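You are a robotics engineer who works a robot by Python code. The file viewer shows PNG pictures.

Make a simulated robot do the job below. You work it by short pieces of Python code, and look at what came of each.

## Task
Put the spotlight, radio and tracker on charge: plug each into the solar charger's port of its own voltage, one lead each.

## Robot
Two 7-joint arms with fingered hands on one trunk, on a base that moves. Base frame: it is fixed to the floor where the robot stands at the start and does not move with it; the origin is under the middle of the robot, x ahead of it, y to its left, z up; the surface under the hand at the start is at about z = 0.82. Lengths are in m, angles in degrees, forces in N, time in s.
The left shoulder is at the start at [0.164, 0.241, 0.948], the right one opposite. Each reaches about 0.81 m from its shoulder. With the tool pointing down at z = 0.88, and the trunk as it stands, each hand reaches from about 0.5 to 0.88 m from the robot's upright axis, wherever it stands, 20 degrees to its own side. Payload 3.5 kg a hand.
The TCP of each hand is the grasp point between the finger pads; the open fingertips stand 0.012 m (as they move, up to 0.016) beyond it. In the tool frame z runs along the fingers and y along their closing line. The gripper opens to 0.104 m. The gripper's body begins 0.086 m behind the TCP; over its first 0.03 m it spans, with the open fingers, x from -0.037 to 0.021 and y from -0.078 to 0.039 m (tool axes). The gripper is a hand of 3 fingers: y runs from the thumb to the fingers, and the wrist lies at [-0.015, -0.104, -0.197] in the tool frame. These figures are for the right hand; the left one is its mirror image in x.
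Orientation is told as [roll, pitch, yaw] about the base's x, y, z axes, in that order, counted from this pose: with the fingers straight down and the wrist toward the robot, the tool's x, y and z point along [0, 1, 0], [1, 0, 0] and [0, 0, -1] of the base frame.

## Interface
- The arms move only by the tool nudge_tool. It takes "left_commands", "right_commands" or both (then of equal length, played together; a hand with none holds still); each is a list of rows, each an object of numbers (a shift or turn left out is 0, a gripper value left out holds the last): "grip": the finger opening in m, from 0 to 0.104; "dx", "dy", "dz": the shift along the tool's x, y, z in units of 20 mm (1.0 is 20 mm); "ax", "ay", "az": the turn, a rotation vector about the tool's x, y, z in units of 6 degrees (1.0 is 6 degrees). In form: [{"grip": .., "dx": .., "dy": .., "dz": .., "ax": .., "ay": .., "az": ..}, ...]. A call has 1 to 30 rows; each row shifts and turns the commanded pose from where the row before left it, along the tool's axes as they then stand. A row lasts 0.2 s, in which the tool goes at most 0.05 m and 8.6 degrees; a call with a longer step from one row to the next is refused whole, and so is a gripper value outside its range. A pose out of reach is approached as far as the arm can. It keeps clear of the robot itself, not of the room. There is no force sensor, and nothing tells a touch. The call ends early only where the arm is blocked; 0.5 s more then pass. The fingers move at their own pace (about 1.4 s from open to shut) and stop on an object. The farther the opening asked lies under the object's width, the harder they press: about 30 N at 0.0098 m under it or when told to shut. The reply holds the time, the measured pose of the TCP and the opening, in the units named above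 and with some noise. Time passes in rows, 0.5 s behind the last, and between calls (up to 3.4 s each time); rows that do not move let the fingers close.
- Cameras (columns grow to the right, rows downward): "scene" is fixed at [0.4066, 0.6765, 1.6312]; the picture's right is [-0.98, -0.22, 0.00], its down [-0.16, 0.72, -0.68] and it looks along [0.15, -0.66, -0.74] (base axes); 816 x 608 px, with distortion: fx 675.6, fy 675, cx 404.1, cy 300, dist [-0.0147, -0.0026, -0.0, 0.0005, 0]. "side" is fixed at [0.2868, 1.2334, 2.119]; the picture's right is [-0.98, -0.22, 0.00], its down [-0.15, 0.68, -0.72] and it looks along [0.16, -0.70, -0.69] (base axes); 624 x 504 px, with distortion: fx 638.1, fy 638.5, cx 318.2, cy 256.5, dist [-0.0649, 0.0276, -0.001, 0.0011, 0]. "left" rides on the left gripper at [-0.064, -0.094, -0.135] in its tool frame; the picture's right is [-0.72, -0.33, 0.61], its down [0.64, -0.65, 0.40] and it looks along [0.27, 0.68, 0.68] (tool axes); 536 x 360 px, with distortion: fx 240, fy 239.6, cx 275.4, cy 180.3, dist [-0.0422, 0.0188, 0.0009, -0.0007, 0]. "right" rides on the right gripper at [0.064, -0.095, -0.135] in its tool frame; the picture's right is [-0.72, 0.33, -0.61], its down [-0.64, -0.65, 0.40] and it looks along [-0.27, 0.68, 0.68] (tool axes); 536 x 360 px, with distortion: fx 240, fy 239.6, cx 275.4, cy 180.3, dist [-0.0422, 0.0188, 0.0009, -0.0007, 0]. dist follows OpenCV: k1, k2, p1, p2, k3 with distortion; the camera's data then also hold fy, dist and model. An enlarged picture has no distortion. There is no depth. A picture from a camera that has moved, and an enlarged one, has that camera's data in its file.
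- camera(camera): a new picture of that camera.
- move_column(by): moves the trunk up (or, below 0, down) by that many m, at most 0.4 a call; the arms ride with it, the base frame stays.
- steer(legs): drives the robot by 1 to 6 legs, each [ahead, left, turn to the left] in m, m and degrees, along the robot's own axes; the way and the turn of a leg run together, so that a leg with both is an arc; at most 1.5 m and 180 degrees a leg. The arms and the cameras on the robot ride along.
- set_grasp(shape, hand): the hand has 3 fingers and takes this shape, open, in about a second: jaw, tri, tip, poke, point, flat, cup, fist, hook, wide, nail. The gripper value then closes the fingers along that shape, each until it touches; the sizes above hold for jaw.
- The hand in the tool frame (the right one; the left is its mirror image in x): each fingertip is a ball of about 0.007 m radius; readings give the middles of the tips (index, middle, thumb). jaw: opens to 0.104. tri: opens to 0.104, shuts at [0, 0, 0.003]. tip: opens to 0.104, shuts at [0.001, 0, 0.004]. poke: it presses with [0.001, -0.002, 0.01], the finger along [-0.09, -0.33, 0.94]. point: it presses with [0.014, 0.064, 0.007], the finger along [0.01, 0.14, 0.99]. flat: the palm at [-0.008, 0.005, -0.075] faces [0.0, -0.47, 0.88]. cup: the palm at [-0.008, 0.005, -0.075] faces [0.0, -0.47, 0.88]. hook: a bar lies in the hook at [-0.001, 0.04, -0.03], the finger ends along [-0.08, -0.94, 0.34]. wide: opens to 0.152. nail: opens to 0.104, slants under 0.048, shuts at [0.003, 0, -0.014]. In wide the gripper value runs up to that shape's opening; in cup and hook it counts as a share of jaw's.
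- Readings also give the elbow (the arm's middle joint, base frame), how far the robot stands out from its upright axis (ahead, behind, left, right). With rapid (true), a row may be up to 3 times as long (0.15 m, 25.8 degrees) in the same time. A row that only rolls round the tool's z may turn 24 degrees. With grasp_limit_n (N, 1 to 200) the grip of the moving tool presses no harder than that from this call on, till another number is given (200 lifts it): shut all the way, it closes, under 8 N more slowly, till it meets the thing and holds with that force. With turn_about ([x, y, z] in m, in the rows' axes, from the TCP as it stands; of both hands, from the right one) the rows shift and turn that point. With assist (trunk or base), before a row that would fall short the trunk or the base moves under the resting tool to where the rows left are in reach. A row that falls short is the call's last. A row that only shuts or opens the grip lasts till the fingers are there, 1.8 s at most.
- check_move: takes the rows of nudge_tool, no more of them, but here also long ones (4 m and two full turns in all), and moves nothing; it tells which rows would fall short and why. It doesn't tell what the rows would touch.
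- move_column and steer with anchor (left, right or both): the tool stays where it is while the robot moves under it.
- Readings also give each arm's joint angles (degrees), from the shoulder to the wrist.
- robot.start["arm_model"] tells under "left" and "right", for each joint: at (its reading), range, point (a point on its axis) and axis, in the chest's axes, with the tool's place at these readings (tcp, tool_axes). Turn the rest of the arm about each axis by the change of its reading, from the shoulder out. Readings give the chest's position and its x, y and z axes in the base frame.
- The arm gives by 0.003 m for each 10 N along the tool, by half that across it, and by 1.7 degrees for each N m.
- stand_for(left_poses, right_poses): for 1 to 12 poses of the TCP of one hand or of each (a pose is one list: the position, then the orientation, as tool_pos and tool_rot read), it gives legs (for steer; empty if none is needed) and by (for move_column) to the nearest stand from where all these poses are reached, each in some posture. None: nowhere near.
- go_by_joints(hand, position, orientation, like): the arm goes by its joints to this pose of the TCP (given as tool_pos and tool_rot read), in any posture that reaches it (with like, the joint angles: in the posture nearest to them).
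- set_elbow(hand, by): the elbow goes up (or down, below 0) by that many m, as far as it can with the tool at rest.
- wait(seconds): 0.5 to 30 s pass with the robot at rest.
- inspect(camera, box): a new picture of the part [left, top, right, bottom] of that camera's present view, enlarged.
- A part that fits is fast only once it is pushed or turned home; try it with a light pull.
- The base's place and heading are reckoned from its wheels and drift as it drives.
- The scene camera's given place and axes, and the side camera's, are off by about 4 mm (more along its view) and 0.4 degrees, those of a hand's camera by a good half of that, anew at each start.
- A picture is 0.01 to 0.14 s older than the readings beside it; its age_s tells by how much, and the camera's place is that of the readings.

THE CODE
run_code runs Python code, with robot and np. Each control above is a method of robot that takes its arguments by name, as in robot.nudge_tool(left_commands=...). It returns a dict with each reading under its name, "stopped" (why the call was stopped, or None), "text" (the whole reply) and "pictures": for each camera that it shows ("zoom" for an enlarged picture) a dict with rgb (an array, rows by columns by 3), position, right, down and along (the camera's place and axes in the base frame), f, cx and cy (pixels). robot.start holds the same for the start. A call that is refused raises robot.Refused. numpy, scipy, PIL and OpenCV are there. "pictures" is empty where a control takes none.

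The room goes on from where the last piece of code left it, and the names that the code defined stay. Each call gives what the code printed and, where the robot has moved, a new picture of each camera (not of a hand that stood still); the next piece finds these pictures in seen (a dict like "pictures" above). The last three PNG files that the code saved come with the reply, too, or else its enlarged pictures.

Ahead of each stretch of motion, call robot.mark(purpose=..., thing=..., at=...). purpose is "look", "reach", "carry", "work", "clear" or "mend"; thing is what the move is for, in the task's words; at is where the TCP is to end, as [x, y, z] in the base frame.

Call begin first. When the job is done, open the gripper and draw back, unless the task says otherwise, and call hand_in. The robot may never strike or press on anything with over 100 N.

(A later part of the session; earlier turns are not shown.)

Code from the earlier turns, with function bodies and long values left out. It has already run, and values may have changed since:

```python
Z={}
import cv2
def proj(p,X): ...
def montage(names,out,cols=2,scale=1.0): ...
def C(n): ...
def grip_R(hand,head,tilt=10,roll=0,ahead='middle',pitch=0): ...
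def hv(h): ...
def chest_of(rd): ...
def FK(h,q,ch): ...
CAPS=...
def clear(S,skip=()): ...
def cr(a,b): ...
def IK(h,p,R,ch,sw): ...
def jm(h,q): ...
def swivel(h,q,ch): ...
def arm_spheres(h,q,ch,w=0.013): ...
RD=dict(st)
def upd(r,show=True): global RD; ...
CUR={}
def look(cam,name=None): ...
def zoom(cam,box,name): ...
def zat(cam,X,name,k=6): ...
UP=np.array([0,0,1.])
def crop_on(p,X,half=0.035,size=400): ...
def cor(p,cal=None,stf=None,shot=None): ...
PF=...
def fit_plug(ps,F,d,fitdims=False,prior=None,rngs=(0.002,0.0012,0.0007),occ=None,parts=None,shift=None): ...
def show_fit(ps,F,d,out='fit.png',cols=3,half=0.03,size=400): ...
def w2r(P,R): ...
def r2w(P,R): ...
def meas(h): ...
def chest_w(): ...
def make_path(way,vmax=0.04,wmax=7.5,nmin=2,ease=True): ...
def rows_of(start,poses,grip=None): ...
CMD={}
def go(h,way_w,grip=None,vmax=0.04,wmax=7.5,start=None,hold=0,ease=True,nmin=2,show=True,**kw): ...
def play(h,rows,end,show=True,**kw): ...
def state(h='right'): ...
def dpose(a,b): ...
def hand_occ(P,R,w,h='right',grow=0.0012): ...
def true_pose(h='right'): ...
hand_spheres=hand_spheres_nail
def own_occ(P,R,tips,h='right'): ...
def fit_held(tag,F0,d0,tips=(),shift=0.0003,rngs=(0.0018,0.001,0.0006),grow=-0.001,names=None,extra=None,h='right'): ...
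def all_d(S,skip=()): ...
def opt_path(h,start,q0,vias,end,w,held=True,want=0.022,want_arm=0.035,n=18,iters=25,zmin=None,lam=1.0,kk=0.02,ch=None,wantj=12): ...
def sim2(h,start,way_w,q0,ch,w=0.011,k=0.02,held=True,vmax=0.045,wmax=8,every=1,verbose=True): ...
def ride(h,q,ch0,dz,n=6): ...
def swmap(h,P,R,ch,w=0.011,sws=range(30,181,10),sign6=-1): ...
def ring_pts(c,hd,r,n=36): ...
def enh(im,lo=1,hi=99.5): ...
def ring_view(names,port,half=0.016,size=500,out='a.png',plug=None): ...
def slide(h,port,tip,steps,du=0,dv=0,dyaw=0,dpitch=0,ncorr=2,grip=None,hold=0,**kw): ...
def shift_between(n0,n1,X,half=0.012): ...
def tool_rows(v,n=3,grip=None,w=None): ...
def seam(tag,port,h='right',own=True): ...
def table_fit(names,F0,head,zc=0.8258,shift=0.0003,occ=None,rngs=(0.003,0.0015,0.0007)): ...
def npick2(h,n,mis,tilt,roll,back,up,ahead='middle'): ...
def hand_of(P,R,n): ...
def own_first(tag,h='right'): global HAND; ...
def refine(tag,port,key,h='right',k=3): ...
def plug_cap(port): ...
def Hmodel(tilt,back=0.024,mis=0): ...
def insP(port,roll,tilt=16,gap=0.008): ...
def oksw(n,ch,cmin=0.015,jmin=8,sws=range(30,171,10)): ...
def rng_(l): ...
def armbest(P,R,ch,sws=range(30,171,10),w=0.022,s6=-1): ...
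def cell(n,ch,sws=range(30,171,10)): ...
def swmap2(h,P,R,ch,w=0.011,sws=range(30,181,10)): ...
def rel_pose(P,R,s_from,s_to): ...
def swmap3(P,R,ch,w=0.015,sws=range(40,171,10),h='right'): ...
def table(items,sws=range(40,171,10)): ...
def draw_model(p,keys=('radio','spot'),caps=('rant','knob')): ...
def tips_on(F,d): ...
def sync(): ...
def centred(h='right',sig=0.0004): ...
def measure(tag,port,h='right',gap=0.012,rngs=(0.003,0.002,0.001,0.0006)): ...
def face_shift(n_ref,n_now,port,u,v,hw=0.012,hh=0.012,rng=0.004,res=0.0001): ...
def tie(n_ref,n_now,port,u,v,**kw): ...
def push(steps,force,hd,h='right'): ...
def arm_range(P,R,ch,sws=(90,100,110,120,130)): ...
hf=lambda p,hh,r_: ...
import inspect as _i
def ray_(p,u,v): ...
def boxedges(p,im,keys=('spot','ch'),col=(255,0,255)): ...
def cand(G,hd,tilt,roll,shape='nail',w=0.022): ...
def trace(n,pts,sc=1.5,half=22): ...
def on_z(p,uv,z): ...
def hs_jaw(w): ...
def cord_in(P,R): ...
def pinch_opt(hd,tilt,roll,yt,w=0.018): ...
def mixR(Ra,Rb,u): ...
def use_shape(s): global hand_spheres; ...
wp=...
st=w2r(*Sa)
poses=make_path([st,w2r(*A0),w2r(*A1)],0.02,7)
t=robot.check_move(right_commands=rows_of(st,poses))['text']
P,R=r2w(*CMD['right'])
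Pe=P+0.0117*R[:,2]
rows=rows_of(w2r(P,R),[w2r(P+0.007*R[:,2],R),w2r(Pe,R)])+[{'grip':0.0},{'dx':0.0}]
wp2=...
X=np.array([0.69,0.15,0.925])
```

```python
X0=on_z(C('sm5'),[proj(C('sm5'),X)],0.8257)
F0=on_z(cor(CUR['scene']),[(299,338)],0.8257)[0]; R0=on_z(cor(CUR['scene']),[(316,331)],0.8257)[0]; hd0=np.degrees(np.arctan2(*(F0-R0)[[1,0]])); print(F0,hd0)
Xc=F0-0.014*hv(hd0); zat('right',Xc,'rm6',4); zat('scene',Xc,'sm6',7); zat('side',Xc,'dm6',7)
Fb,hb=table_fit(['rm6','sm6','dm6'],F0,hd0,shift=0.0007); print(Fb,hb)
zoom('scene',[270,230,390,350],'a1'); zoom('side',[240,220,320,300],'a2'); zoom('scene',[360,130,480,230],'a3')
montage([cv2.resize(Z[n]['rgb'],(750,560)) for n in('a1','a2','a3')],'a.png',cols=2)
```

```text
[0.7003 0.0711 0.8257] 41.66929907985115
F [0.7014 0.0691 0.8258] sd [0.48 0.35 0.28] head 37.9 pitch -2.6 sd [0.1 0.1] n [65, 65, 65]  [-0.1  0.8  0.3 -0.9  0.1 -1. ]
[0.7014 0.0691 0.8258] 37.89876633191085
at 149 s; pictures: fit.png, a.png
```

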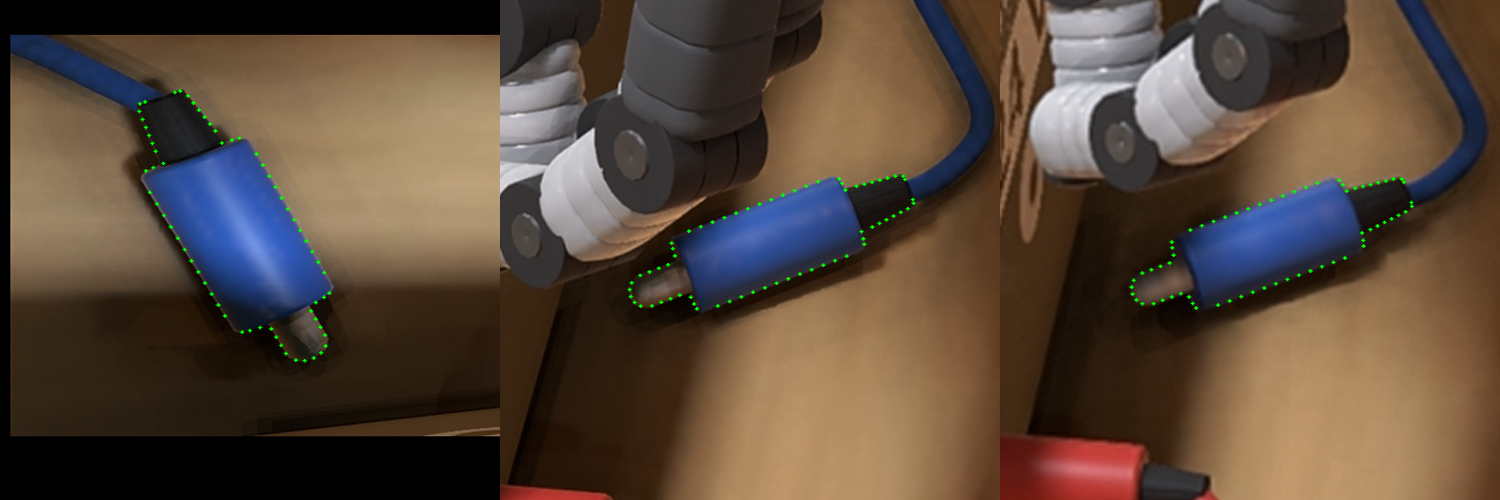

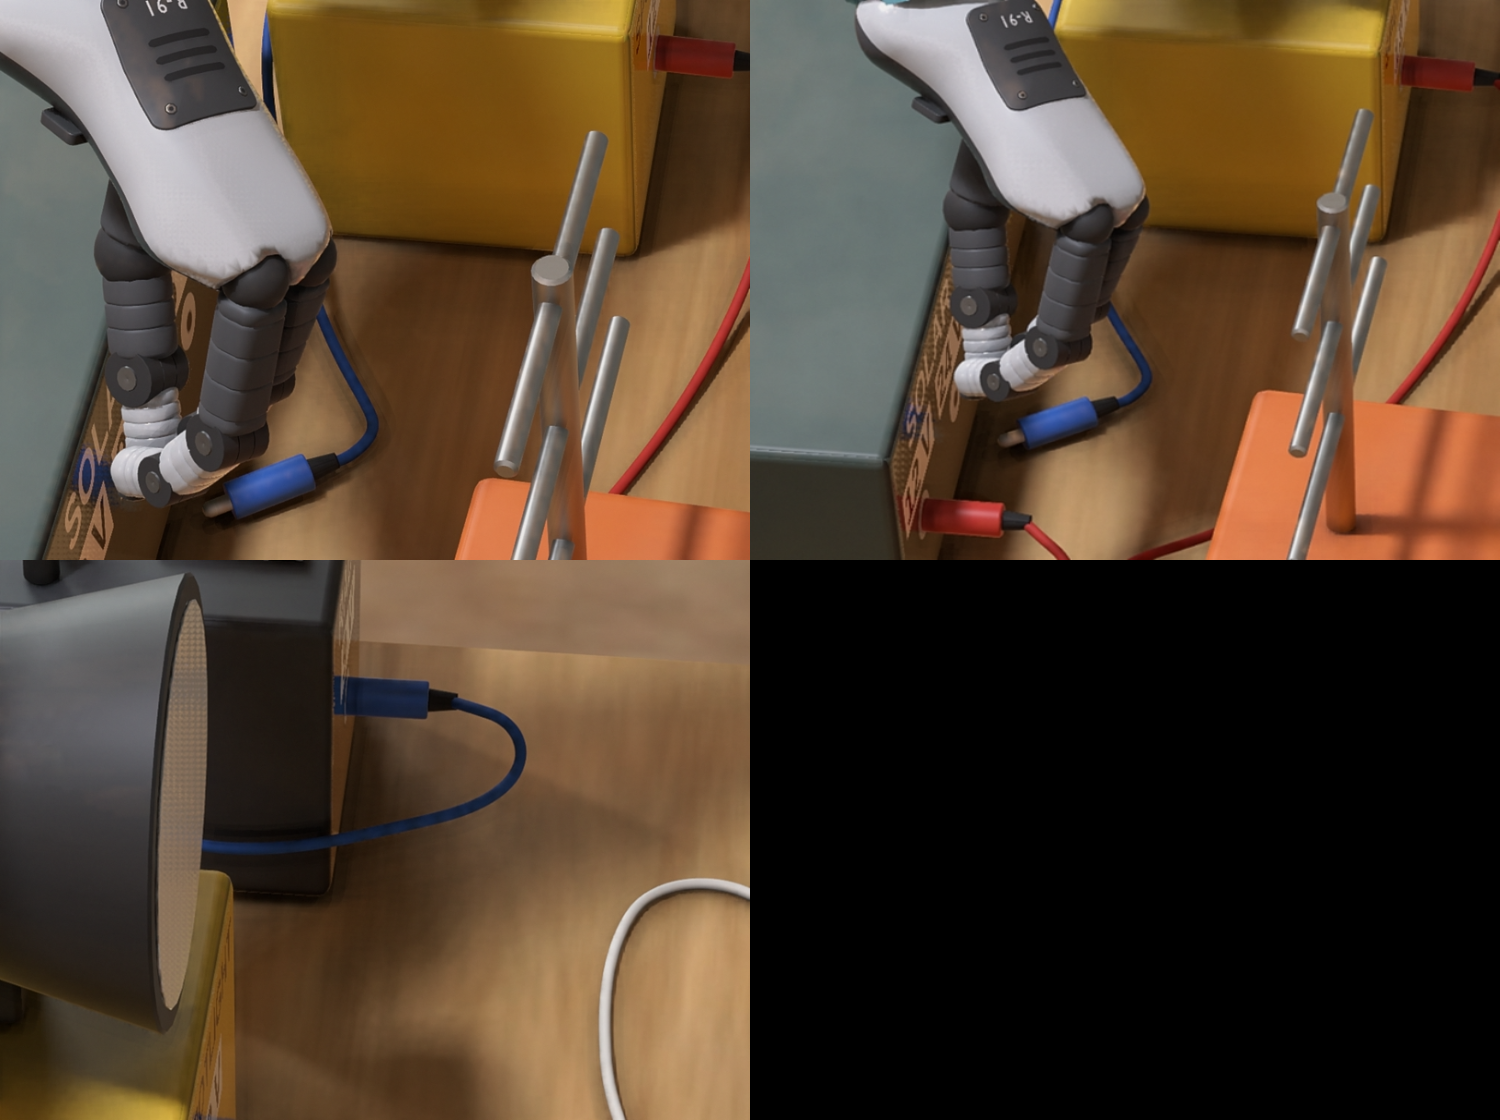

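```python
use_shape('nail'); PF['b3']=(Fb,hb); ch=chest_w()
def armbest(P,R,ch,w=0.022,sws=range(70,161,5),jmin=8):
    b=(-1,0,0)
    for sw in sws:
        for q in IK('right',P,R,ch,sw):
            if q[5]<15 and jm('right',q)>jmin:
                H,A=arm_spheres('right',q,ch,w); b=max(b,(round(clear(A)[0],4),sw,round(q[5])))
    return b
for mis in (-15,0,15):
  for tilt in (5,12,18,24):
    row=''
    for roll in (0,5,10,15,20):
        P,R=npick2('right','b3',mis,tilt,roll,0.0238,0.0005); S=hand_spheres('right',0.022); c=clear(np.c_[S[:,:3]@R.T+P,S[:,3]],('table',)); b=armbest(P,R,ch)
        row+=' | %3.0f%-4s%2d a%3.0f@%3d'%(c[0]*1000,c[1],c[2],b[0]*1000,b[1])
    print(mis,tilt,row)
print('index ahead')
for mis in (-15,0,15):
  for tilt in (-10,0,10,20):
    row=''
    for roll in (-5,0,5,10):
        P,R=npick2('right','b3',mis,tilt,roll,0.02,0.0005,ahead='index'); S=hand_spheres('right',0.022); c=clear(np.c_[S[:,:3]@R.T+P,S[:,3]],('table',)); b=armbest(P,R,ch)
        row+=' | %3.0f%-4s%2d a%3.0f@%3d'%(c[0]*1000,c[1],c[2],b[0]*1000,b[1])
    print(mis,tilt,row)
```

```text
-15 5  | -14ch  38 a-15@130 |  -9ch  38 a -1@130 |  -5ch  38 a 13@130 |  -1ch  38 a 26@130 |   2ch  38 a 36@130
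-15 12  |  -5spot41 a-22@130 |   2ch  38 a -8@130 |   6ch  38 a  6@130 |  10ch  38 a 18@130 |  14ch  38 a 30@130
-15 18  | -15spot41 a-32@130 |  -7spot41 a-16@130 |   2spot41 a -2@130 |  12head41 a 10@130 |  18head41 a 23@130
-15 24  | -27spot41 a-41@130 | -18spot41 a-28@130 | -10spot41 a-13@130 |  -0spot41 a  1@130 |  11spot41 a 13@130
0 5  | -22ch  38 a -6@120 | -16ch  38 a  7@130 | -10ch  38 a 21@135 |  -4ch  38 a 33@135 |   1ch  38 a 42@135
0 12  | -14ch  38 a-17@125 |  -7ch  38 a -3@130 |  -0ch  38 a  9@130 |   6ch  38 a 21@130 |  11ch  38 a 31@130
0 18  | -15spot41 a-25@130 |  -7spot41 a-12@130 |   1spot41 a -1@130 |   5head41 a 10@130 |   9head41 a 21@130
0 24  | -27spot41 a-38@130 | -18spot41 a-24@130 | -10spot41 a-13@130 |  -3spot41 a -1@130 |   3spot41 a  9@130
15 5  | -24ch  38 a  3@120 | -19ch  38 a 12@125 | -13ch  38 a 24@130 |  -6ch  38 a 37@135 |   0ch  38 a 44@135
15 12  | -22ch  38 a -5@120 | -14ch  38 a  3@125 |  -6ch  38 a 15@130 |   1ch  38 a 25@130 |   6ch  22 a 32@130
15 18  | -17ch  38 a-16@120 |  -8ch  38 a -9@125 |  -0ch  38 a  4@130 |   5ch  22 a 13@130 |   6ch  22 a 21@130
15 24  | -27spot41 a-31@115 | -18spot41 a-18@130 | -10spot41 a -8@130 |  -3spot41 a -0@130 |   3spot41 a  8@130
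index ahead
-15 -10  |  -8ch  41 a-1000@  0 |  -2ch  41 a-1000@  0 |  -2ch  33 a-1000@  0 |  -4ch  33 a-1000@  0
-15 0  |   3ch  41 a-1000@  0 |  10ch   9 a-1000@  0 |   8ch   9 a-1000@  0 |   7ch   9 a 29@125
-15 10  |  -7tr  39 a-1000@  0 |   4tr  39 a -7@100 |  15a3  40 a-12@ 85 |  15ch   5 a-36@ 70
-15 20  | -18tr  39 a-37@ 85 |  -8a3  40 a-1000@  0 |  -5a3  40 a-1000@  0 |   3a3  40 a-1000@  0
0 -10  |  -3ch   9 a-1000@  0 |  -6ch   9 a-1000@  0 |  -9ch   9 a-1000@  0 | -12ch   9 a 28@135
0 0  |   1ch   5 a-1000@  0 |  -0ch   5 a -0@ 85 |  -1ch   5 a  6@105 |  -2ch   9 a 17@135
0 10  |  -7a3  40 a-15@130 |  -1a3  40 a-15@130 |   3ch   5 a-16@110 |   2ch   5 a -0@100
0 20  |  -9a3  40 a-23@ 70 |  -5a3  40 a-37@ 70 |   4a3  40 a-48@ 70 |   6ch   5 a-1000@  0
15 -10  | -12ch   5 a-1000@  0 | -13ch   5 a  3@ 70 | -15ch   5 a 11@105 | -17ch   9 a 26@120
15 0  |  -8ch   5 a-14@ 90 | -10ch   5 a-13@135 | -12ch   5 a -1@135 | -13ch   5 a 14@135
15 10  |  -5ch   5 a -4@125 |  -7ch   5 a  6@130 |  -9ch   5 a 12@130 | -10ch   5 a 24@130
15 20  |  -2ch   5 a-27@ 95 |  -4ch   5 a-33@ 90 |  -6ch   5 a-30@ 90 |  -7ch   5 a-30@ 90
at 149 s; pictures: none, as the robot has not moved
```

```python
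S22=hand_spheres('right',0.022); out=[]
for x in np.arange(0.63,0.681,0.01):
  for y in np.arange(0.04,0.111,0.01):
    for hd in (-50,-40,-30,-20,-10,0,10,20,30,40):
      for tilt,roll in ((17,0),(17,4),(21,0),(21,4)):
        F=np.array([x,y,0.8257])+0.024*hv(hd); PF['t2']=(F,hd); P,R=npick2('right','t2',0,tilt,roll,0.0238,0.0005)
        c=clear(np.c_[S22[:,:3]@R.T+P,S22[:,3]],('table',))
        if c[0]>0.007:
            b=armbest(P,R,ch,sws=(120,125,130))
            if b[0]>0.012: out.append((hd,round(x,3),round(y,3),tilt,roll,c,b))
for hd in (-50,-40,-30,-20,-10,0,10,20,30,40):
    L=sorted([o for o in out if o[0]==hd],key=lambda o:-min(o[5][0]+0.006,o[6][0]))
    for o in L[:4]: print(o)
    print([o for o in L if o[4]==0][:2]); print()
```

```text
(-50, np.float64(0.63), np.float64(0.05), 21, 0, (0.0308, 'tr', 34), (0.0304, 130, -68))
(-50, np.float64(0.63), np.float64(0.04), 21, 4, (0.0379, 'tr', 41), (0.0294, 130, -66))
(-50, np.float64(0.63), np.float64(0.06), 17, 0, (0.0272, 'tr', 34), (0.0289, 130, -65))
(-50, np.float64(0.63), np.float64(0.05), 17, 4, (0.0345, 'tr', 41), (0.0281, 130, -62))
[(-50, np.float64(0.63), np.float64(0.05), 21, 0, (0.0308, 'tr', 34), (0.0304, 130, -68)), (-50, np.float64(0.63), np.float64(0.06), 17, 0, (0.0272, 'tr', 34), (0.0289, 130, -65))]

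(-40, np.float64(0.63), np.float64(0.06), 21, 4, (0.0202, 'tr', 33), (0.0288, 130, -61))
(-40, np.float64(0.64), np.float64(0.06), 21, 4, (0.026, 'tr', 34), (0.0251, 130, -60))
(-40, np.float64(0.64), np.float64(0.07), 17, 4, (0.0182, 'p12', 6), (0.0245, 130, -56))
(-40, np.float64(0.64), np.float64(0.07), 21, 0, (0.0182, 'p12', 5), (0.0243, 130, -62))
[(-40, np.float64(0.64), np.float64(0.07), 21, 0, (0.0182, 'p12', 5), (0.0243, 130, -62)), (-40, np.float64(0.63), np.float64(0.06), 21, 0, (0.0205, 'tr', 33), (0.0234, 130, -64))]

(-30, np.float64(0.64), np.float64(0.07), 21, 4, (0.0182, 'tr', 34), (0.0185, 130, -55))
(-30, np.float64(0.64), np.float64(0.08), 17, 4, (0.0115, 'p12', 5), (0.0196, 130, -51))
(-30, np.float64(0.64), np.float64(0.08), 21, 4, (0.0112, 'tr', 34), (0.0241, 130, -54))
(-30, np.float64(0.64), np.float64(0.08), 21, 0, (0.012, 'p12', 5), (0.0169, 130, -57))
[(-30, np.float64(0.64), np.float64(0.08), 21, 0, (0.012, 'p12', 5), (0.0169, 130, -57)), (-30, np.float64(0.63), np.float64(0.08), 17, 0, (0.01, 'tr', 33), (0.0142, 130, -54))]

(-20, np.float64(0.64), np.float64(0.09), 17, 4, (0.0103, 'tr', 34), (0.0176, 130, -44))
(-20, np.float64(0.65), np.float64(0.09), 21, 4, (0.0074, 'p12', 5), (0.0182, 130, -47))
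(-20, np.float64(0.64), np.float64(0.08), 21, 4, (0.0103, 'tr', 33), (0.013, 130, -49))
(-20, np.float64(0.65), np.float64(0.08), 21, 4, (0.0106, 'p12', 5), (0.0125, 130, -48))
[]

[]

[]

(10, np.float64(0.65), np.float64(0.11), 17, 4, (0.0102, 'p12', 16), (0.0162, 130, -20))
[]

(20, np.float64(0.65), np.float64(0.11), 17, 4, (0.0071, 'tr', 33), (0.0153, 130, 12))
[]

(30, np.float64(0.66), np.float64(0.11), 17, 4, (0.0116, 'p12', 14), (0.0161, 130, 9))
[]

(40, np.float64(0.66), np.float64(0.11), 17, 4, (0.0118, 'tr', 9), (0.0182, 130, 15))
(40, np.float64(0.66), np.float64(0.1), 17, 4, (0.0108, 'spot', 41), (0.0133, 130, 13))
(40, np.float64(0.67), np.float64(0.11), 21, 4, (0.0084, 'ch', 38), (0.0122, 130, 11))
(40, np.float64(0.66), np.float64(0.11), 21, 4, (0.0091, 'tr', 9), (0.0121, 130, 9))
[]
at 149 s; pictures: none, as the robot has not moved
```

```python
use_shape('jaw'); SJ=hs_jaw(0.024)
def jpose(G,hd,tilt,roll,w=0.013,zc=0.8262):
    R=grip_R('right',hd,tilt,roll); T=np.array([[0.006,w/2+0.005,0.003],[-0.011,w/2+0.005,0.004],[0.0007,-w/2-0.005,0.002]])@R.T
    P=np.array(G)-R@np.array([0,0,0.003]); P[2]=zc-T[:,2].min(); return P,R,np.round((T[:,2]+P[2]-0.8259)*1000,1)
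G0=Fb-0.017*hv(hb)
for mis in (-15,0):
  for tilt in (4,8,12,16):
    row=''
    for roll in (0,4,8,12):
        P,R,z=jpose(G0,hb+mis,tilt,roll); c=clear(np.c_[SJ[:,:3]@R.T+P,SJ[:,3]],('table',)); b=armbest(P,R,ch)
        row+=' | %3.0f%-4s%2d a%3.0f@%3d q6 %3d'%(c[0]*1000,c[1],c[2],b[0]*1000,b[1],b[2])
    print(mis,tilt,row,z)
```

```text
-15 4  |  -4head41 a -1@130 q6 -15 |   2head41 a 12@130 q6 -18 |   7ch  38 a 23@130 q6 -21 |  10ch  38 a 35@130 q6 -25 [0.3 0.5 6.4]
-15 8  |  -6head41 a -6@130 q6  10 |  -2head41 a  8@130 q6  13 |   5head41 a 20@130 q6 -17 |  13head41 a 31@130 q6 -21 [0.3 1.6 6.8]
-15 12  |  -7head41 a-11@130 q6   5 |  -4head41 a  2@130 q6   9 |   1head41 a 15@130 q6  14 |   8head41 a 26@130 q6 -19 [0.3 2.8 7.1]
-15 16  |  -7head41 a-24@130 q6   6 |  -6head41 a-10@115 q6 -19 |  -2head41 a  3@120 q6 -20 |   4head41 a 16@125 q6 -22 [0.3 3.9 7.5]
0 4  |  -6ch  38 a  8@120 q6 -33 |  -1ch  38 a 17@125 q6 -32 |   4ch  38 a 29@130 q6 -31 |   8ch  38 a 39@130 q6 -32 [0.3 0.5 6.4]
0 8  |  -6head41 a  3@125 q6 -25 |  -4head41 a 14@130 q6 -24 |   1head41 a 24@130 q6 -25 |   7head41 a 34@130 q6 -27 [0.3 1.6 6.8]
0 12  |  -8head41 a -4@125 q6 -19 |  -7head41 a  7@130 q6 -18 |  -4head41 a 19@130 q6 -19 |   0head41 a 29@130 q6 -22 [0.3 2.8 7.1]
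0 16  |  -8head41 a-14@125 q6  13 |  -9head41 a -1@125 q6  14 |  -8head41 a 12@130 q6  14 |  -5head41 a 22@130 q6 -17 [0.3 3.9 7.5]
at 149 s; pictures: none, as the robot has not moved
```

```python
def jp(G,hd,tilt,roll,dz=0): P,R,_=jpose(G,hd,tilt,roll,zc=0.828); return P+dz*UP,R
def hclear(P,R,S=SJ): return clear(np.c_[S[:,:3]@R.T+P,S[:,3]],('table',))
GE=np.array([0.645,0.058,0.8258])+0.007*hv(-46)
for u in np.linspace(0,1,7):
    G=G0+(GE-G0)*u+np.array([0,0.014,0])*np.sin(np.pi*u); hd=30+(-46-30)*u; row=''
    for tilt in (3,9):
        for roll in (0,5,10):
            P,R=jp(G,hd,tilt,roll); c=hclear(P,R); b=armbest(P,R,ch,sws=(120,125,130)); row+=' | %3.0f%-4s%2d a%3.0f q6%3d'%(c[0]*1000,c[1],c[2],b[0]*1000,b[2])
    print(np.round(G[:2],3),round(hd),row)
look('right'); Sa=true_pose(); print(Sa[0],r2w(*CMD['right'])[0])
J0=jp(G0,30,3,10); print(J0[0],hclear(*J0)); print(swmap3(*J0,ch,0.024,range(100,146,5)))
```

```text
[0.688 0.059] 30  |  -4head41 a  6 q6-25 |   3ch  38 a 20 q6-25 |   8ch  38 a 33 q6-28 |  -8head41 a -4 q6 15 |  -4head41 a 13 q6-17 |   3head41 a 28 q6-20
[0.682 0.065] 17  |   2head41 a  1 q6 11 |   8ch  38 a 18 q6-16 |  13ch  38 a 33 q6-22 |  -0head41 a -7 q6 -9 |   6head41 a 12 q6-12 |  16head41 a 28 q6-18
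[0.675 0.069] 5  |  13head41 a -6 q6 15 |  16ch  29 a 14 q6 14 |  16ch  29 a 32 q6-20 |  15head41 a-10 q6-15 |  24head41 a  8 q6-17 |  22p12 15 a 27 q6-21
[0.669 0.07 ] -8  |  19head40 a -9 q6-19 |  17ch  28 a 10 q6-20 |  15ch  28 a 29 q6-23 |  19head40 a -9 q6-27 |  26p12 15 a 11 q6-27 |  23p12 15 a 29 q6-28
[0.663 0.067] -21  |  16head40 a-11 q6-33 |  19ch  28 a  9 q6-30 |  15ch  28 a 26 q6-30 |  20head40 a -7 q6-40 |  26ch  15 a 13 q6-36 |  24ch  28 a 31 q6-36
[0.656 0.061] -33  |  14head40 a-11 q6-44 |  22ch  28 a  8 q6-39 |  17ch  28 a 24 q6-37 |  22head40 a -0 q6-50 |  28ch  15 a 18 q6-45 |  25ch  28 a 33 q6-43
[0.65  0.053] -46  |  16head40 a -4 q6-54 |  27ch  19 a  9 q6-50 |  21ch  28 a 23 q6-45 |  32head40 a  8 q6-59 |  30ch  15 a 23 q6-53 |  27ch  19 a 36 q6-50
[0.6802 0.1492 0.9518] [0.682 0.15  0.952]
[0.6875 0.0591 0.8334] (0.008, 'ch', 38)
['  10/49/43   15/43/40   19/36/37   24/30/35   27/24/32   30/18/30   33/13/28   36/7 /26   38/2 /25        --  ', '  10/37/43   15/38/40   19/36/37   24/30/35   27/24/32   30/18/30   33/13/28   36/7 /26   38/2 /25        --  ']
at 149 s; pictures: none, as the robot has not moved
```

```python
Sa=r2w(*CMD['right']); q0=np.array(RD['right_joint angles'])
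J0=jp(G0,31,3,10.5)
# straight way in for the last 3 cm: find the direction with the most room
best=None
for az in range(0,360,15):
    for el in (45,55,65,75,90):
        v=np.cos(np.radians(el))*hv(az)+np.sin(np.radians(el))*UP; c=min(hclear(J0[0]+s*v,J0[1])[0] for s in(0.01,0.02,0.035,0.05))
        if el>=65 and (best is None or c>best[0]): best=(c,az,el,v)
print(best)
for s in (0.01,0.02,0.03,0.05): print(s,hclear(J0[0]+s*J0[1][:,2]*-1,J0[1]),hclear(J0[0]+s*UP,J0[1]))
JA=(J0[0]-0.024*J0[1][:,2],J0[1]); JB=(np.array([0.668,0.10,0.905]),grip_R('right',38,9,9))
wd=[jp(G0+(GE-G0)*u+np.array([0,0.014,0])*np.sin(np.pi*u),31+(-46-31)*u,t,r) for u,t,r in((0.25,4,8),(0.5,7,7),(0.75,10,5),(1,12,3))]
for sw in (97,115):
    q=min([q for q in IK('right',*Sa,ch,sw) if q[5]<0],key=lambda a:np.abs(a-q0).sum()); print('--',sw,np.round(q),FK('right',q,ch)[2][3])
    q=sim2('right',Sa,[JB,JA],q,ch,w=0.026,held=False,vmax=0.03); q=sim2('right',JA,[J0],q,ch,w=0.026,held=False,vmax=0.015,every=5); q=sim2('right',J0,wd,q,ch,w=0.013,held=False,vmax=0.015,wmax=7,every=2)
```

```text
(0.0156, 135, 65, array([-0.2988,  0.2988,  0.9063]))
0.01 (0.0142, 'head', 41) (0.0131, 'head', 41)
0.02 (0.016, 'ch', 26) (0.0136, 'ch', 26)
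0.03 (0.0174, 'ch', 26) (0.0137, 'ch', 26)
0.05 (0.021, 'ch', 24) (0.0149, 'ch', 24)
-- 97 [ 87.  38. -97.  62. 124. -46. -89.] [ 0.684  -0.2226  1.2067]
0 [0.68  0.147 0.95 ] hand 16 ch20 | sw97 arm 82rant self 240 jm 42 [ 87  38 -97  63 122 -45 -85]
1 [0.675 0.139 0.944] hand 18 ch20 | sw100 arm 85rant self 241 jm 46 [  89   38 -101   66  118  -43  -75]
2 [0.67  0.126 0.932] hand 22 ch20 | sw103 arm 90rant self 241 jm 42 [  91   38 -105   70  114  -42  -62]
3 [0.668 0.11  0.916] hand 27 ch22 | sw106 arm 87head self 241 jm 38 [  92   38 -109   71  110  -41  -52]
4 [0.669 0.091 0.895] hand 29 ch22 | sw108 arm 73head self 242 jm 36 [  91   39 -111   73  108  -40  -44]
5 [0.676 0.075 0.874] hand 24 ch22 | sw108 arm 55head self 244 jm 36 [  88   40 -111   71  108  -40  -43]
6 [0.682 0.065 0.861] hand 18 ch26 | sw108 arm 42head self 245 jm 37 [  86   41 -110   70  109  -40  -44]
7 [0.684 0.062 0.857] hand 16 ch26 | sw108 arm 38head self 245 jm 38 [  85   41 -109   69  109  -40  -44]
0 [0.685 0.062 0.854] hand 16 ch26 | sw107 arm 34head self 245 jm 39 [  84   41 -108   69  109  -41  -45]
3 [0.688 0.059 0.833] hand 8 ch38 | sw106 arm 17head self 242 jm 41 [  80   40 -106   66  109  -40  -47]
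0 [0.687 0.06  0.833] hand 9 ch38 | sw106 arm 16head self 242 jm 41 [  80   40 -106   67  107  -39  -44]
2 [0.681 0.066 0.833] hand 13 ch38 | sw109 arm 15head self 245 jm 36 [  83   41 -111   72   97  -32  -22]
4 [0.675 0.069 0.833] hand 19 ch29 | sw113 arm 12head self 246 jm 30 [  86   41 -117   79   76  -28   13]
6 [0.668 0.07  0.833] hand 23 ch28 | sw109 arm 6head self 244 jm 33 [  84   41 -114   84   53  -37   44]
8 [0.662 0.067 0.833] hand 27 ch15 | sw105 arm -2head self 241 jm 37 [  82   39 -110   88   41  -49   63]
10 [0.655 0.061 0.833] hand 30 ch15 | sw102 arm -6head self 235 jm 39 [  80   37 -108   90   37  -61   78]
12 [0.65  0.054 0.833] hand 34 ch15 | sw100 arm -7head self 230 jm 40 [  79   35 -107   90   36  -71   87]
13 [0.65  0.054 0.833] hand 34 ch15 | sw100 arm -7head self 229 jm 40 [  78   34 -107   90   36  -72   88]
-- 115 [  97.   35. -118.   62.  147.  -39.  -99.] [ 0.6804 -0.21    1.2431]
0 [0.68  0.147 0.95 ] hand 16 ch20 | sw115 arm 109head self 235 jm 20 [  98   35 -119   63  144  -38  -95]
1 [0.675 0.139 0.944] hand 18 ch20 | sw118 arm 112head self 234 jm 23 [ 100   35 -123   66  141  -35  -85]
2 [0.67  0.126 0.932] hand 22 ch20 | sw123 arm 112head self 231 jm 19 [ 102   33 -128   70  138  -32  -74]
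3 [0.668 0.11  0.916] hand 27 ch22 | sw127 arm 105head self 229 jm 14 [ 104   32 -133   71  136  -31  -63]
4 [0.669 0.091 0.895] hand 29 ch22 | sw129 arm 90head self 230 jm 11 [ 103   32 -136   73  135  -29  -56]
5 [0.676 0.075 0.874] hand 24 ch22 | sw129 arm 70head self 234 jm 12 [ 100   34 -135   71  134  -30  -54]
6 [0.682 0.065 0.861] hand 18 ch26 | sw128 arm 56head self 237 jm 14 [  98   35 -133   70  134  -30  -54]
7 [0.684 0.062 0.857] hand 16 ch26 | sw127 arm 51head self 238 jm 15 [  96   36 -132   69  133  -31  -54]
0 [0.685 0.062 0.854] hand 16 ch26 | sw126 arm 48head self 238 jm 16 [  95   36 -131   69  132  -31  -54]
3 [0.688 0.059 0.833] hand 8 ch38 | sw123 arm 30head self 238 jm 21 [  90   36 -126   66  129  -32  -55]
0 [0.687 0.06  0.833] hand 9 ch38 | sw123 arm 30head self 239 jm 21 [  90   36 -126   67  127  -31  -52]
2 [0.681 0.066 0.833] hand 13 ch38 | sw129 arm 28head self 237 jm 13 [  95   35 -134   72  121  -20  -31]
4 [0.675 0.069 0.833] hand 19 ch29 | sw138 arm 22head self 229 jm 2 [ 101   31 -145   79   89  -12   19]
6 [0.668 0.07  0.833] hand 23 ch28 | sw127 arm 18head self 235 jm 13 [  96   34 -134   84   54  -27   57]
8 [0.662 0.067 0.833] hand 27 ch15 | sw120 arm 11head self 236 jm 19 [  92   35 -128   88   44  -42   74]
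10 [0.655 0.061 0.833] hand 30 ch15 | sw116 arm 9head self 231 jm 22 [  90   33 -125   90   42  -55   87]
12 [0.65  0.054 0.833] hand 34 ch15 | sw114 arm 8head self 227 jm 25 [  88   31 -122   90   42  -64   95]
13 [0.65  0.054 0.833] hand 34 ch15 | sw113 arm 8head self 226 jm 25 [  88   31 -122   90   42  -65   96]
at 149 s; pictures: none, as the robot has not moved
```

```python
def wdrag(G0,h0):
    return [jp(G0+(GE-G0)*u+np.array([0,0.012,0])*np.sin(np.pi*u),h0+(-46-h0)*u,t,r) for u,t,r in((0.25,4,10),(0.5,8,10),(0.75,13,8),(1,16,5))]
wd=wdrag(G0,31)
for sw in (112,118):
    q=min([q for q in IK('right',*Sa,ch,sw) if q[5]<0],key=lambda a:np.abs(a-q0).sum()); print('--',sw,np.round(q),FK('right',q,ch)[2][3])
    q=sim2('right',Sa,[JB,JA],q,ch,w=0.026,held=False,vmax=0.03,every=9); q=sim2('right',JA,[J0],q,ch,w=0.026,held=False,vmax=0.015,every=5); q=sim2('right',J0,wd,q,ch,w=0.013,held=False,vmax=0.015,wmax=7,every=2)
    PF['t2']=(np.array([0.645,0.058,0.8257])+0.024*hv(-46),-46); Pn=npick2('right','t2',0,21,0,0.0238,0.0005); use_shape('nail')
    q=sim2('right',(wd[-1][0]+0.01*UP,wd[-1][1]),[Pn],q,ch,w=0.022,held=False,vmax=0.015,every=9); print(swmap3(*Pn,ch,0.022,range(105,141,5))[0]); use_shape('jaw')
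```

```text
-- 112 [  96.   36. -115.   62.  143.  -40.  -97.] [ 0.6817 -0.2125  1.2373]
0 [0.68  0.147 0.95 ] hand 16 ch20 | sw112 arm 107head self 236 jm 24 [  96   36 -115   63  140  -39  -93]
7 [0.684 0.062 0.857] hand 16 ch26 | sw124 arm 49head self 240 jm 19 [  95   37 -128   69  129  -32  -52]
0 [0.685 0.062 0.854] hand 16 ch26 | sw123 arm 46head self 240 jm 20 [  94   37 -127   69  127  -33  -52]
3 [0.688 0.059 0.833] hand 8 ch38 | sw120 arm 29head self 239 jm 24 [  89   37 -123   66  125  -33  -53]
0 [0.687 0.06  0.833] hand 9 ch38 | sw120 arm 28head self 240 jm 24 [  89   37 -123   66  123  -32  -50]
2 [0.681 0.065 0.833] hand 14 ch38 | sw126 arm 30head self 238 jm 16 [  94   35 -131   72  116  -23  -27]
4 [0.675 0.067 0.833] hand 20 ch29 | sw137 arm 31head self 228 jm 3 [ 100   30 -144   78   94  -15   15]
6 [0.668 0.068 0.834] hand 24 ch28 | sw134 arm 27head self 226 jm 6 [ 100   29 -141   83   62  -25   56]
8 [0.662 0.065 0.834] hand 28 ch15 | sw128 arm 27head self 226 jm 11 [  97   29 -136   86   51  -40   74]
10 [0.655 0.06  0.834] hand 31 ch15 | sw124 arm 26head self 221 jm 14 [  95   27 -133   88   49  -53   87]
12 [0.65  0.055 0.834] hand 34 ch15 | sw122 arm 26head self 217 jm 17 [  93   25 -130   87   50  -62   95]
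13 [0.649 0.054 0.834] hand 35 ch15 | sw121 arm 26head self 216 jm 17 [  93   25 -130   87   50  -64   96]
0 [0.65  0.054 0.841] hand 31 p125 | sw121 arm 30head self 217 jm 18 [  94   25 -129   88   50  -65   96]
4 [0.652 0.053 0.813] hand 30 p126 | sw121 arm 11head self 208 jm 17 [  88   21 -130   84   44  -69  100]
 -13/33/76   -6/28/74    2/23/72    9/18/70   16/13/67   24/9 /65   30/4 /62        --  
-- 118 [  99.   34. -122.   62.  151.  -38. -101.] [ 0.6789 -0.2073  1.2487]
0 [0.68  0.147 0.95 ] hand 16 ch20 | sw118 arm 112head self 234 jm 15 [  99   34 -122   63  149  -37  -97]
7 [0.684 0.062 0.857] hand 16 ch26 | sw130 arm 53head self 236 jm 12 [  98   34 -135   69  138  -30  -57]
0 [0.685 0.062 0.854] hand 16 ch26 | sw129 arm 49head self 237 jm 13 [  97   35 -134   69  136  -30  -56]
3 [0.688 0.059 0.833] hand 8 ch38 | sw125 arm 32head self 237 jm 18 [  92   35 -129   66  133  -31  -57]
0 [0.687 0.06  0.833] hand 9 ch38 | sw125 arm 32head self 237 jm 18 [  92   35 -129   66  131  -30  -54]
2 [0.681 0.065 0.833] hand 14 ch38 | sw132 arm 34head self 234 jm 9 [  97   33 -138   72  125  -20  -33]
4 [0.675 0.067 0.833] hand 20 ch29 | sw138 arm 31head self 227 jm 2 [ 101   30 -145   78   94  -15   15]
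6 [0.668 0.068 0.834] hand 24 ch28 | sw133 arm 27head self 227 jm 6 [ 100   30 -141   83   62  -26   56]
8 [0.662 0.065 0.834] hand 28 ch15 | sw127 arm 27head self 226 jm 12 [  97   29 -135   86   51  -41   74]
10 [0.655 0.06  0.834] hand 31 ch15 | sw124 arm 26head self 221 jm 15 [  95   27 -132   88   49  -54   86]
12 [0.65  0.055 0.834] hand 34 ch15 | sw122 arm 26head self 217 jm 17 [  93   25 -130   87   50  -63   95]
13 [0.649 0.054 0.834] hand 35 ch15 | sw121 arm 26head self 217 jm 18 [  93   25 -129   87   50  -64   96]
0 [0.65  0.054 0.841] hand 31 p125 | sw121 arm 29head self 217 jm 18 [  93   25 -129   88   50  -65   95]
4 [0.652 0.053 0.813] hand 30 p126 | sw121 arm 10head self 208 jm 17 [  88   21 -130   84   44  -69   99]
 -13/33/76   -6/28/74    2/23/72    9/18/70   16/13/67   24/9 /65   30/4 /62        --
at 149 s; pictures: none, as the robot has not moved
```

```python
robot.mark(purpose='mend',thing='blue plug that dropped in front of the charger',at=[float(v) for v in J0[0]])
r=upd(robot.set_elbow(hand='right',by=0.033),False); print(r['stopped'],RD['right_joint angles'],swivel('right',RD['right_joint angles'],chest_of(RD)),RD['chest position'])
look('right'); Sb=true_pose(); Sm=r2w(*meas('right')); print(dpose(Sb,Sa),dpose(Sm,Sa))
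Sb=((Sb[0]+Sm[0])/2,Sb[1]); st=w2r(*Sb)
qe=sim2('right',Sb,[JB,JA],RD['right_joint angles'],chest_w(),w=0.026,held=False,vmax=0.03,every=3)
poses=make_path([st,w2r(*JB),w2r(*JA)],0.03,7.5); t=robot.check_move(right_commands=rows_of(st,poses))['text']; print(t)
if t.startswith('every') and not r['stopped']:
    go('right',[JB,JA],grip={0:0.026},start=st,vmax=0.03); state()
    for k in('scene','side','right'): look(k,k+'m7')
    Xc=Fb-0.014*hv(hb); zat('right',Xc,'rm7',4); zat('scene',Xc,'sm7',7); zat('side',Xc,'dm7',7)
    P,R=true_pose(); print(dpose((P,R),JA))
    Fb2,hb2=table_fit(['rm7','sm7','dm7'],Fb,hb,shift=0.0007,occ=hand_occ(P,R,0.026,grow=-0.001))
```

```text
None [95.9, 35.8, -115.5, 62.0, 143.6, -39.7, -97.3] 112.44178488394525 [0.1967, -0.2649, 1.2511]
Traceback (most recent call last):
  File "code196", line 3, in <module>
    look('right'); Sb=true_pose(); Sm=r2w(*meas('right')); print(dpose(Sb,Sa),dpose(Sm,Sa))
                                                                              ~~~~~^^^^^^^
  File "code40", line 5, in dpose
    def dpose(a,b): return np.round(np.r_[(a[0]-b[0])*1000,np.degrees(Rot.from_matrix(a[1]@b[1].T).as_rotvec())],2)
                                                                      ~~~~~~~~~~~~~~~^^^^^^^^^^^^^
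ValueError: Expected `matrix` to have shape (3, 3) or (N, 3, 3), got (3,)
at 150 s; pictures: scene, side
```

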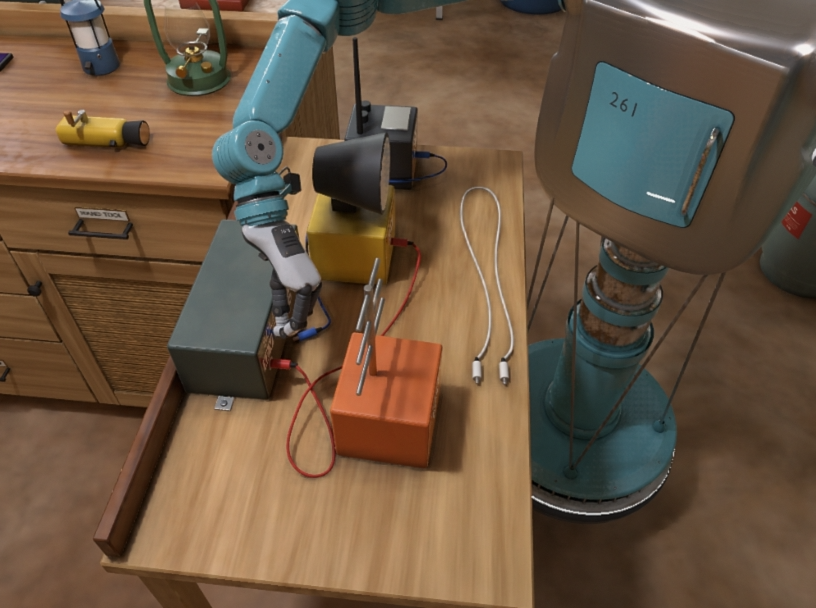

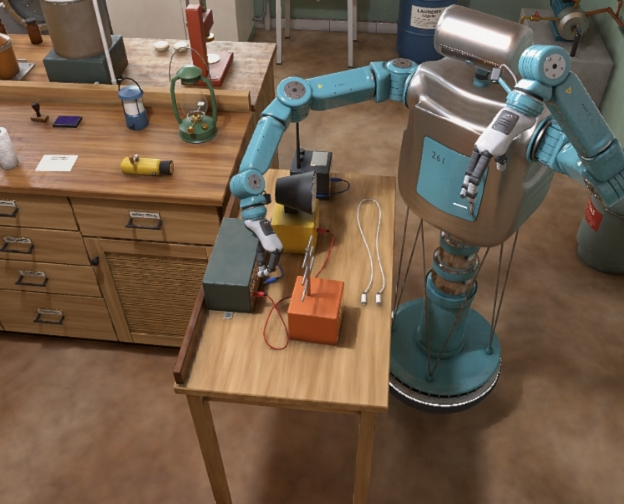

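```python
print(RD['right_tool_pos'],RD['right_tool_rot']); print(meas('right')); print(Sm)
```

```text
[0.6901, 0.1307, 0.9537] [-22.2, -0.2, 146.5]
(array([0.6901, 0.1307, 0.9537]), array([-0.7629,  0.0729,  0.7471]))
(array([0.6824, 0.1505, 0.9535]), array([-0.7645,  0.0535,  0.7471]))
at 150 s; pictures: none, as the robot has not moved
```

```python
print(np.shape(R0), R0)
# which globals do my helpers use, so that I don't overwrite them again
used=set()
for k,f in list(globals().items()):
    if _i.isfunction(f) and f.__globals__ is globals():
        st_=[f.__code__]
        while st_:
            c_=st_.pop(); used|=set(c_.co_names); st_+=[x for x in c_.co_consts if _i.iscode(x)]
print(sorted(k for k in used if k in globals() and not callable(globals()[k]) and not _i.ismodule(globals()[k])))
```

```text
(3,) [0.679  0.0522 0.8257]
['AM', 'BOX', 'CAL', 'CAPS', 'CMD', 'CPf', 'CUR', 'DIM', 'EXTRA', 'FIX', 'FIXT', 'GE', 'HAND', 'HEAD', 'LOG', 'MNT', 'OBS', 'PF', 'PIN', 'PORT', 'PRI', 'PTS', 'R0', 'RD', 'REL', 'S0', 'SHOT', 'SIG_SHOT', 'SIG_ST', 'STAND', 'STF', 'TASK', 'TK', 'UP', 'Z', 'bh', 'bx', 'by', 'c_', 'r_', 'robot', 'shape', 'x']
at 150 s; pictures: none, as the robot has not moved
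```

```python
R0=np.array([[0,1,0],[1,0,0],[0,0,-1.]]).T
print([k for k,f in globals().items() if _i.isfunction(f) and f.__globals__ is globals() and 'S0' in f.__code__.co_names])
look('right'); Sb=true_pose(); Sm=r2w(*meas('right')); print(dpose(Sb,Sa),dpose(Sm,Sa))
assert np.abs(dpose(Sm,Sa)).max()<4
Sb=((Sb[0]+Sm[0])/2,Sb[1]); st=w2r(*Sb)
qe=sim2('right',Sb,[JB,JA],RD['right_joint angles'],chest_w(),w=0.026,held=False,vmax=0.03,every=3)
poses=make_path([st,w2r(*JB),w2r(*JA)],0.03,7.5); t=robot.check_move(right_commands=rows_of(st,poses))['text']; print(t)
if t.startswith('every'):
    go('right',[JB,JA],grip={0:0.026},start=st,vmax=0.03); state()
    for k in('scene','side','right'): look(k,k+'m7')
    Xc=Fb-0.014*hv(hb); zat('right',Xc,'rm7',4); zat('scene',Xc,'sm7',7); zat('side',Xc,'dm7',7)
    P,R=true_pose(); print(dpose((P,R),JA))
    Fb2,hb2=table_fit(['rm7','sm7','dm7'],Fb,hb,shift=0.0007,occ=hand_occ(P,R,0.026,grow=-0.001))
```

```text
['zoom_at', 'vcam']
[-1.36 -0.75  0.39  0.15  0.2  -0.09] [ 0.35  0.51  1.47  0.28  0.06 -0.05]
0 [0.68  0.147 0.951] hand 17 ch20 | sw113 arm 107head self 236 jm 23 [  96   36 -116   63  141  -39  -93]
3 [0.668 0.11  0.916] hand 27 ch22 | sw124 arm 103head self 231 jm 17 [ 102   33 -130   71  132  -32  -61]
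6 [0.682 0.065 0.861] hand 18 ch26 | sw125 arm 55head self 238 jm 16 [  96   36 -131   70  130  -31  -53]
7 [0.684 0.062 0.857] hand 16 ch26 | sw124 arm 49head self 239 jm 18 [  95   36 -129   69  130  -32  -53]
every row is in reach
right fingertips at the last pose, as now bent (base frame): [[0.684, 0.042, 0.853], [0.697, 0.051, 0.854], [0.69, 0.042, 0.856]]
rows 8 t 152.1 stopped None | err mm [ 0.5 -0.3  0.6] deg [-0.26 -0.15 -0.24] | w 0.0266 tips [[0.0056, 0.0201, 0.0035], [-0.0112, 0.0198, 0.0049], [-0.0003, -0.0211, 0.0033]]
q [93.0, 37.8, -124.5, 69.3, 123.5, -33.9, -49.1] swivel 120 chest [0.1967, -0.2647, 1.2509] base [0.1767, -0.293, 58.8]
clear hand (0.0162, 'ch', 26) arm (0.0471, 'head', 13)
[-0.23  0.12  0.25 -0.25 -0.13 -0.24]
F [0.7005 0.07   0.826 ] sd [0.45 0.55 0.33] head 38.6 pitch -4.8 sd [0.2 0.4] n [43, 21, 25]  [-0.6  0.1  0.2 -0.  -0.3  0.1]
at 152 s; pictures: scene, right, side, fit.png
```

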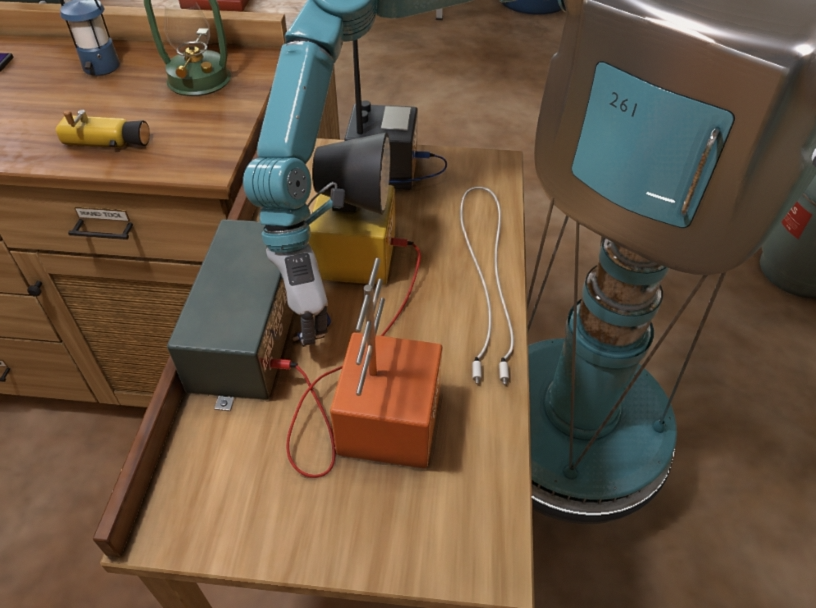

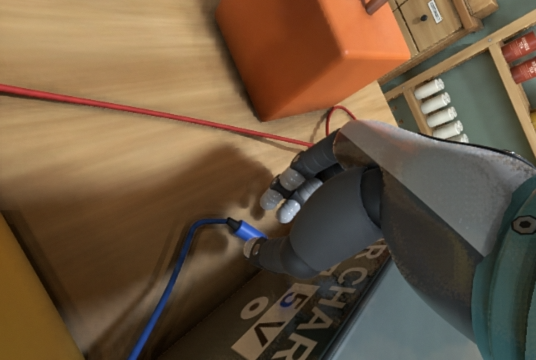

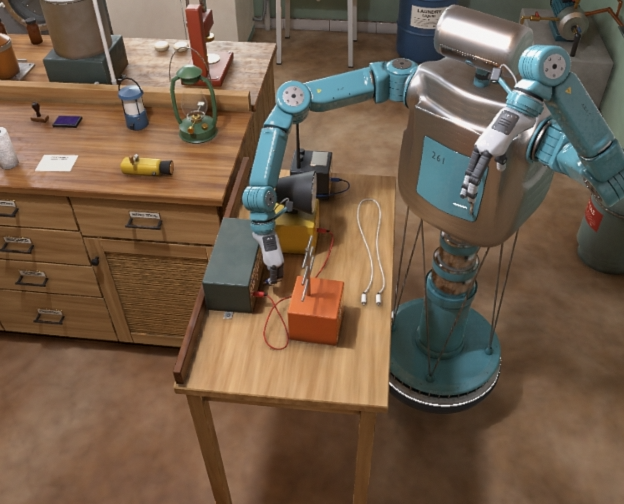

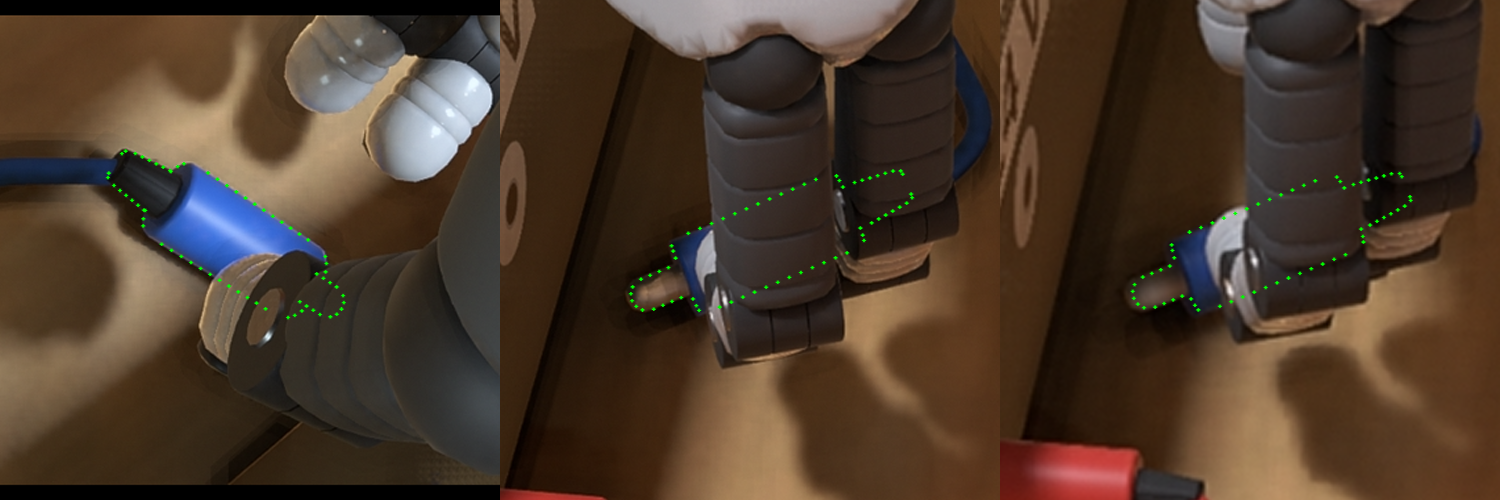

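```python
Fb3=(Fb+Fb2)/2; hb3=38.3; G0=Fb3-0.017*hv(hb3); J0=jp(G0,33,3,10.5); J0=(J0[0]-0.0005*UP,J0[1]); print(hclear(*J0))
go('right',[J0],vmax=0.012)
play('right',[{'grip':0.006},{'dx':0.0}],CMD['right'],grasp_limit_n=5); state()
for k in('scene','side','right'): look(k,k+'m8')
zat('right',Xc,'rm8',4); zat('scene',Xc,'sm8',7); zat('side',Xc,'dm8',7)
P,R=true_pose(); Fq,dq,_,qs=fit_plug([C(n) for n in('rm8','sm8','dm8')],Fb3,hv(hb3),shift=0.0007,occ=hand_occ(P,R,0.012,grow=-0.001),rngs=(0.003,0.0015,0.0007)); show_fit(qs,Fq,dq,half=0.035,size=500)
l=cr(UP,dq)
for t_ in RD['right_fingertips']: v=P+R@np.array(t_)-Fq; print('along %.1f left %.1f up %.1f'%(v@dq*1000,v@l*1000,(v-dq*(v@dq))[2]*1000))
```

```text
(0.0077, 'ch', 38)
rows 5 t 153.3 stopped None | err mm [-0.8  2.   3. ] deg [ 0.26  0.15 -0.04] | w 0.0268 tips [[0.0063, 0.0189, 0.0047], [-0.0112, 0.0198, 0.0049], [-0.0003, -0.0211, 0.0033]]
q [87.8, 37.1, -120.5, 64.7, 124.9, -34.9, -55.7] swivel 118 chest [0.1956, -0.2653, 1.2515] base [0.1767, -0.293, 58.8]
rows 2 t 154.7 stopped None | err mm [ 1.  -0.2  1.5] deg [ 0.05 -0.09 -0.03] | w 0.0114 tips [[0.0063, 0.0106, 0.0032], [-0.0115, 0.0123, 0.0029], [0.0, -0.0107, 0.0023]]
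q [87.8, 37.2, -120.8, 65.0, 124.6, -34.7, -55.4] swivel 118 chest [0.196, -0.265, 1.2514] base [0.1767, -0.293, 58.8]
clear hand (0.0089, 'ch', 38) arm (0.0284, 'head', 14)
F [0.7003 0.0687 0.8262] sd [0.52 0.55 0.7 ] head 35.5 pitch -0.9 sd [0.2 0.4] n [33, 23, 23]  [-0.1 -0.1  0.4  0.  -0.7  0.2]
along -22.9 left 11.0 up 1.6
along -5.1 left 12.0 up 2.8
along -17.7 left -10.0 up 6.7
at 155 s; pictures: scene, right, side, fit.png
```

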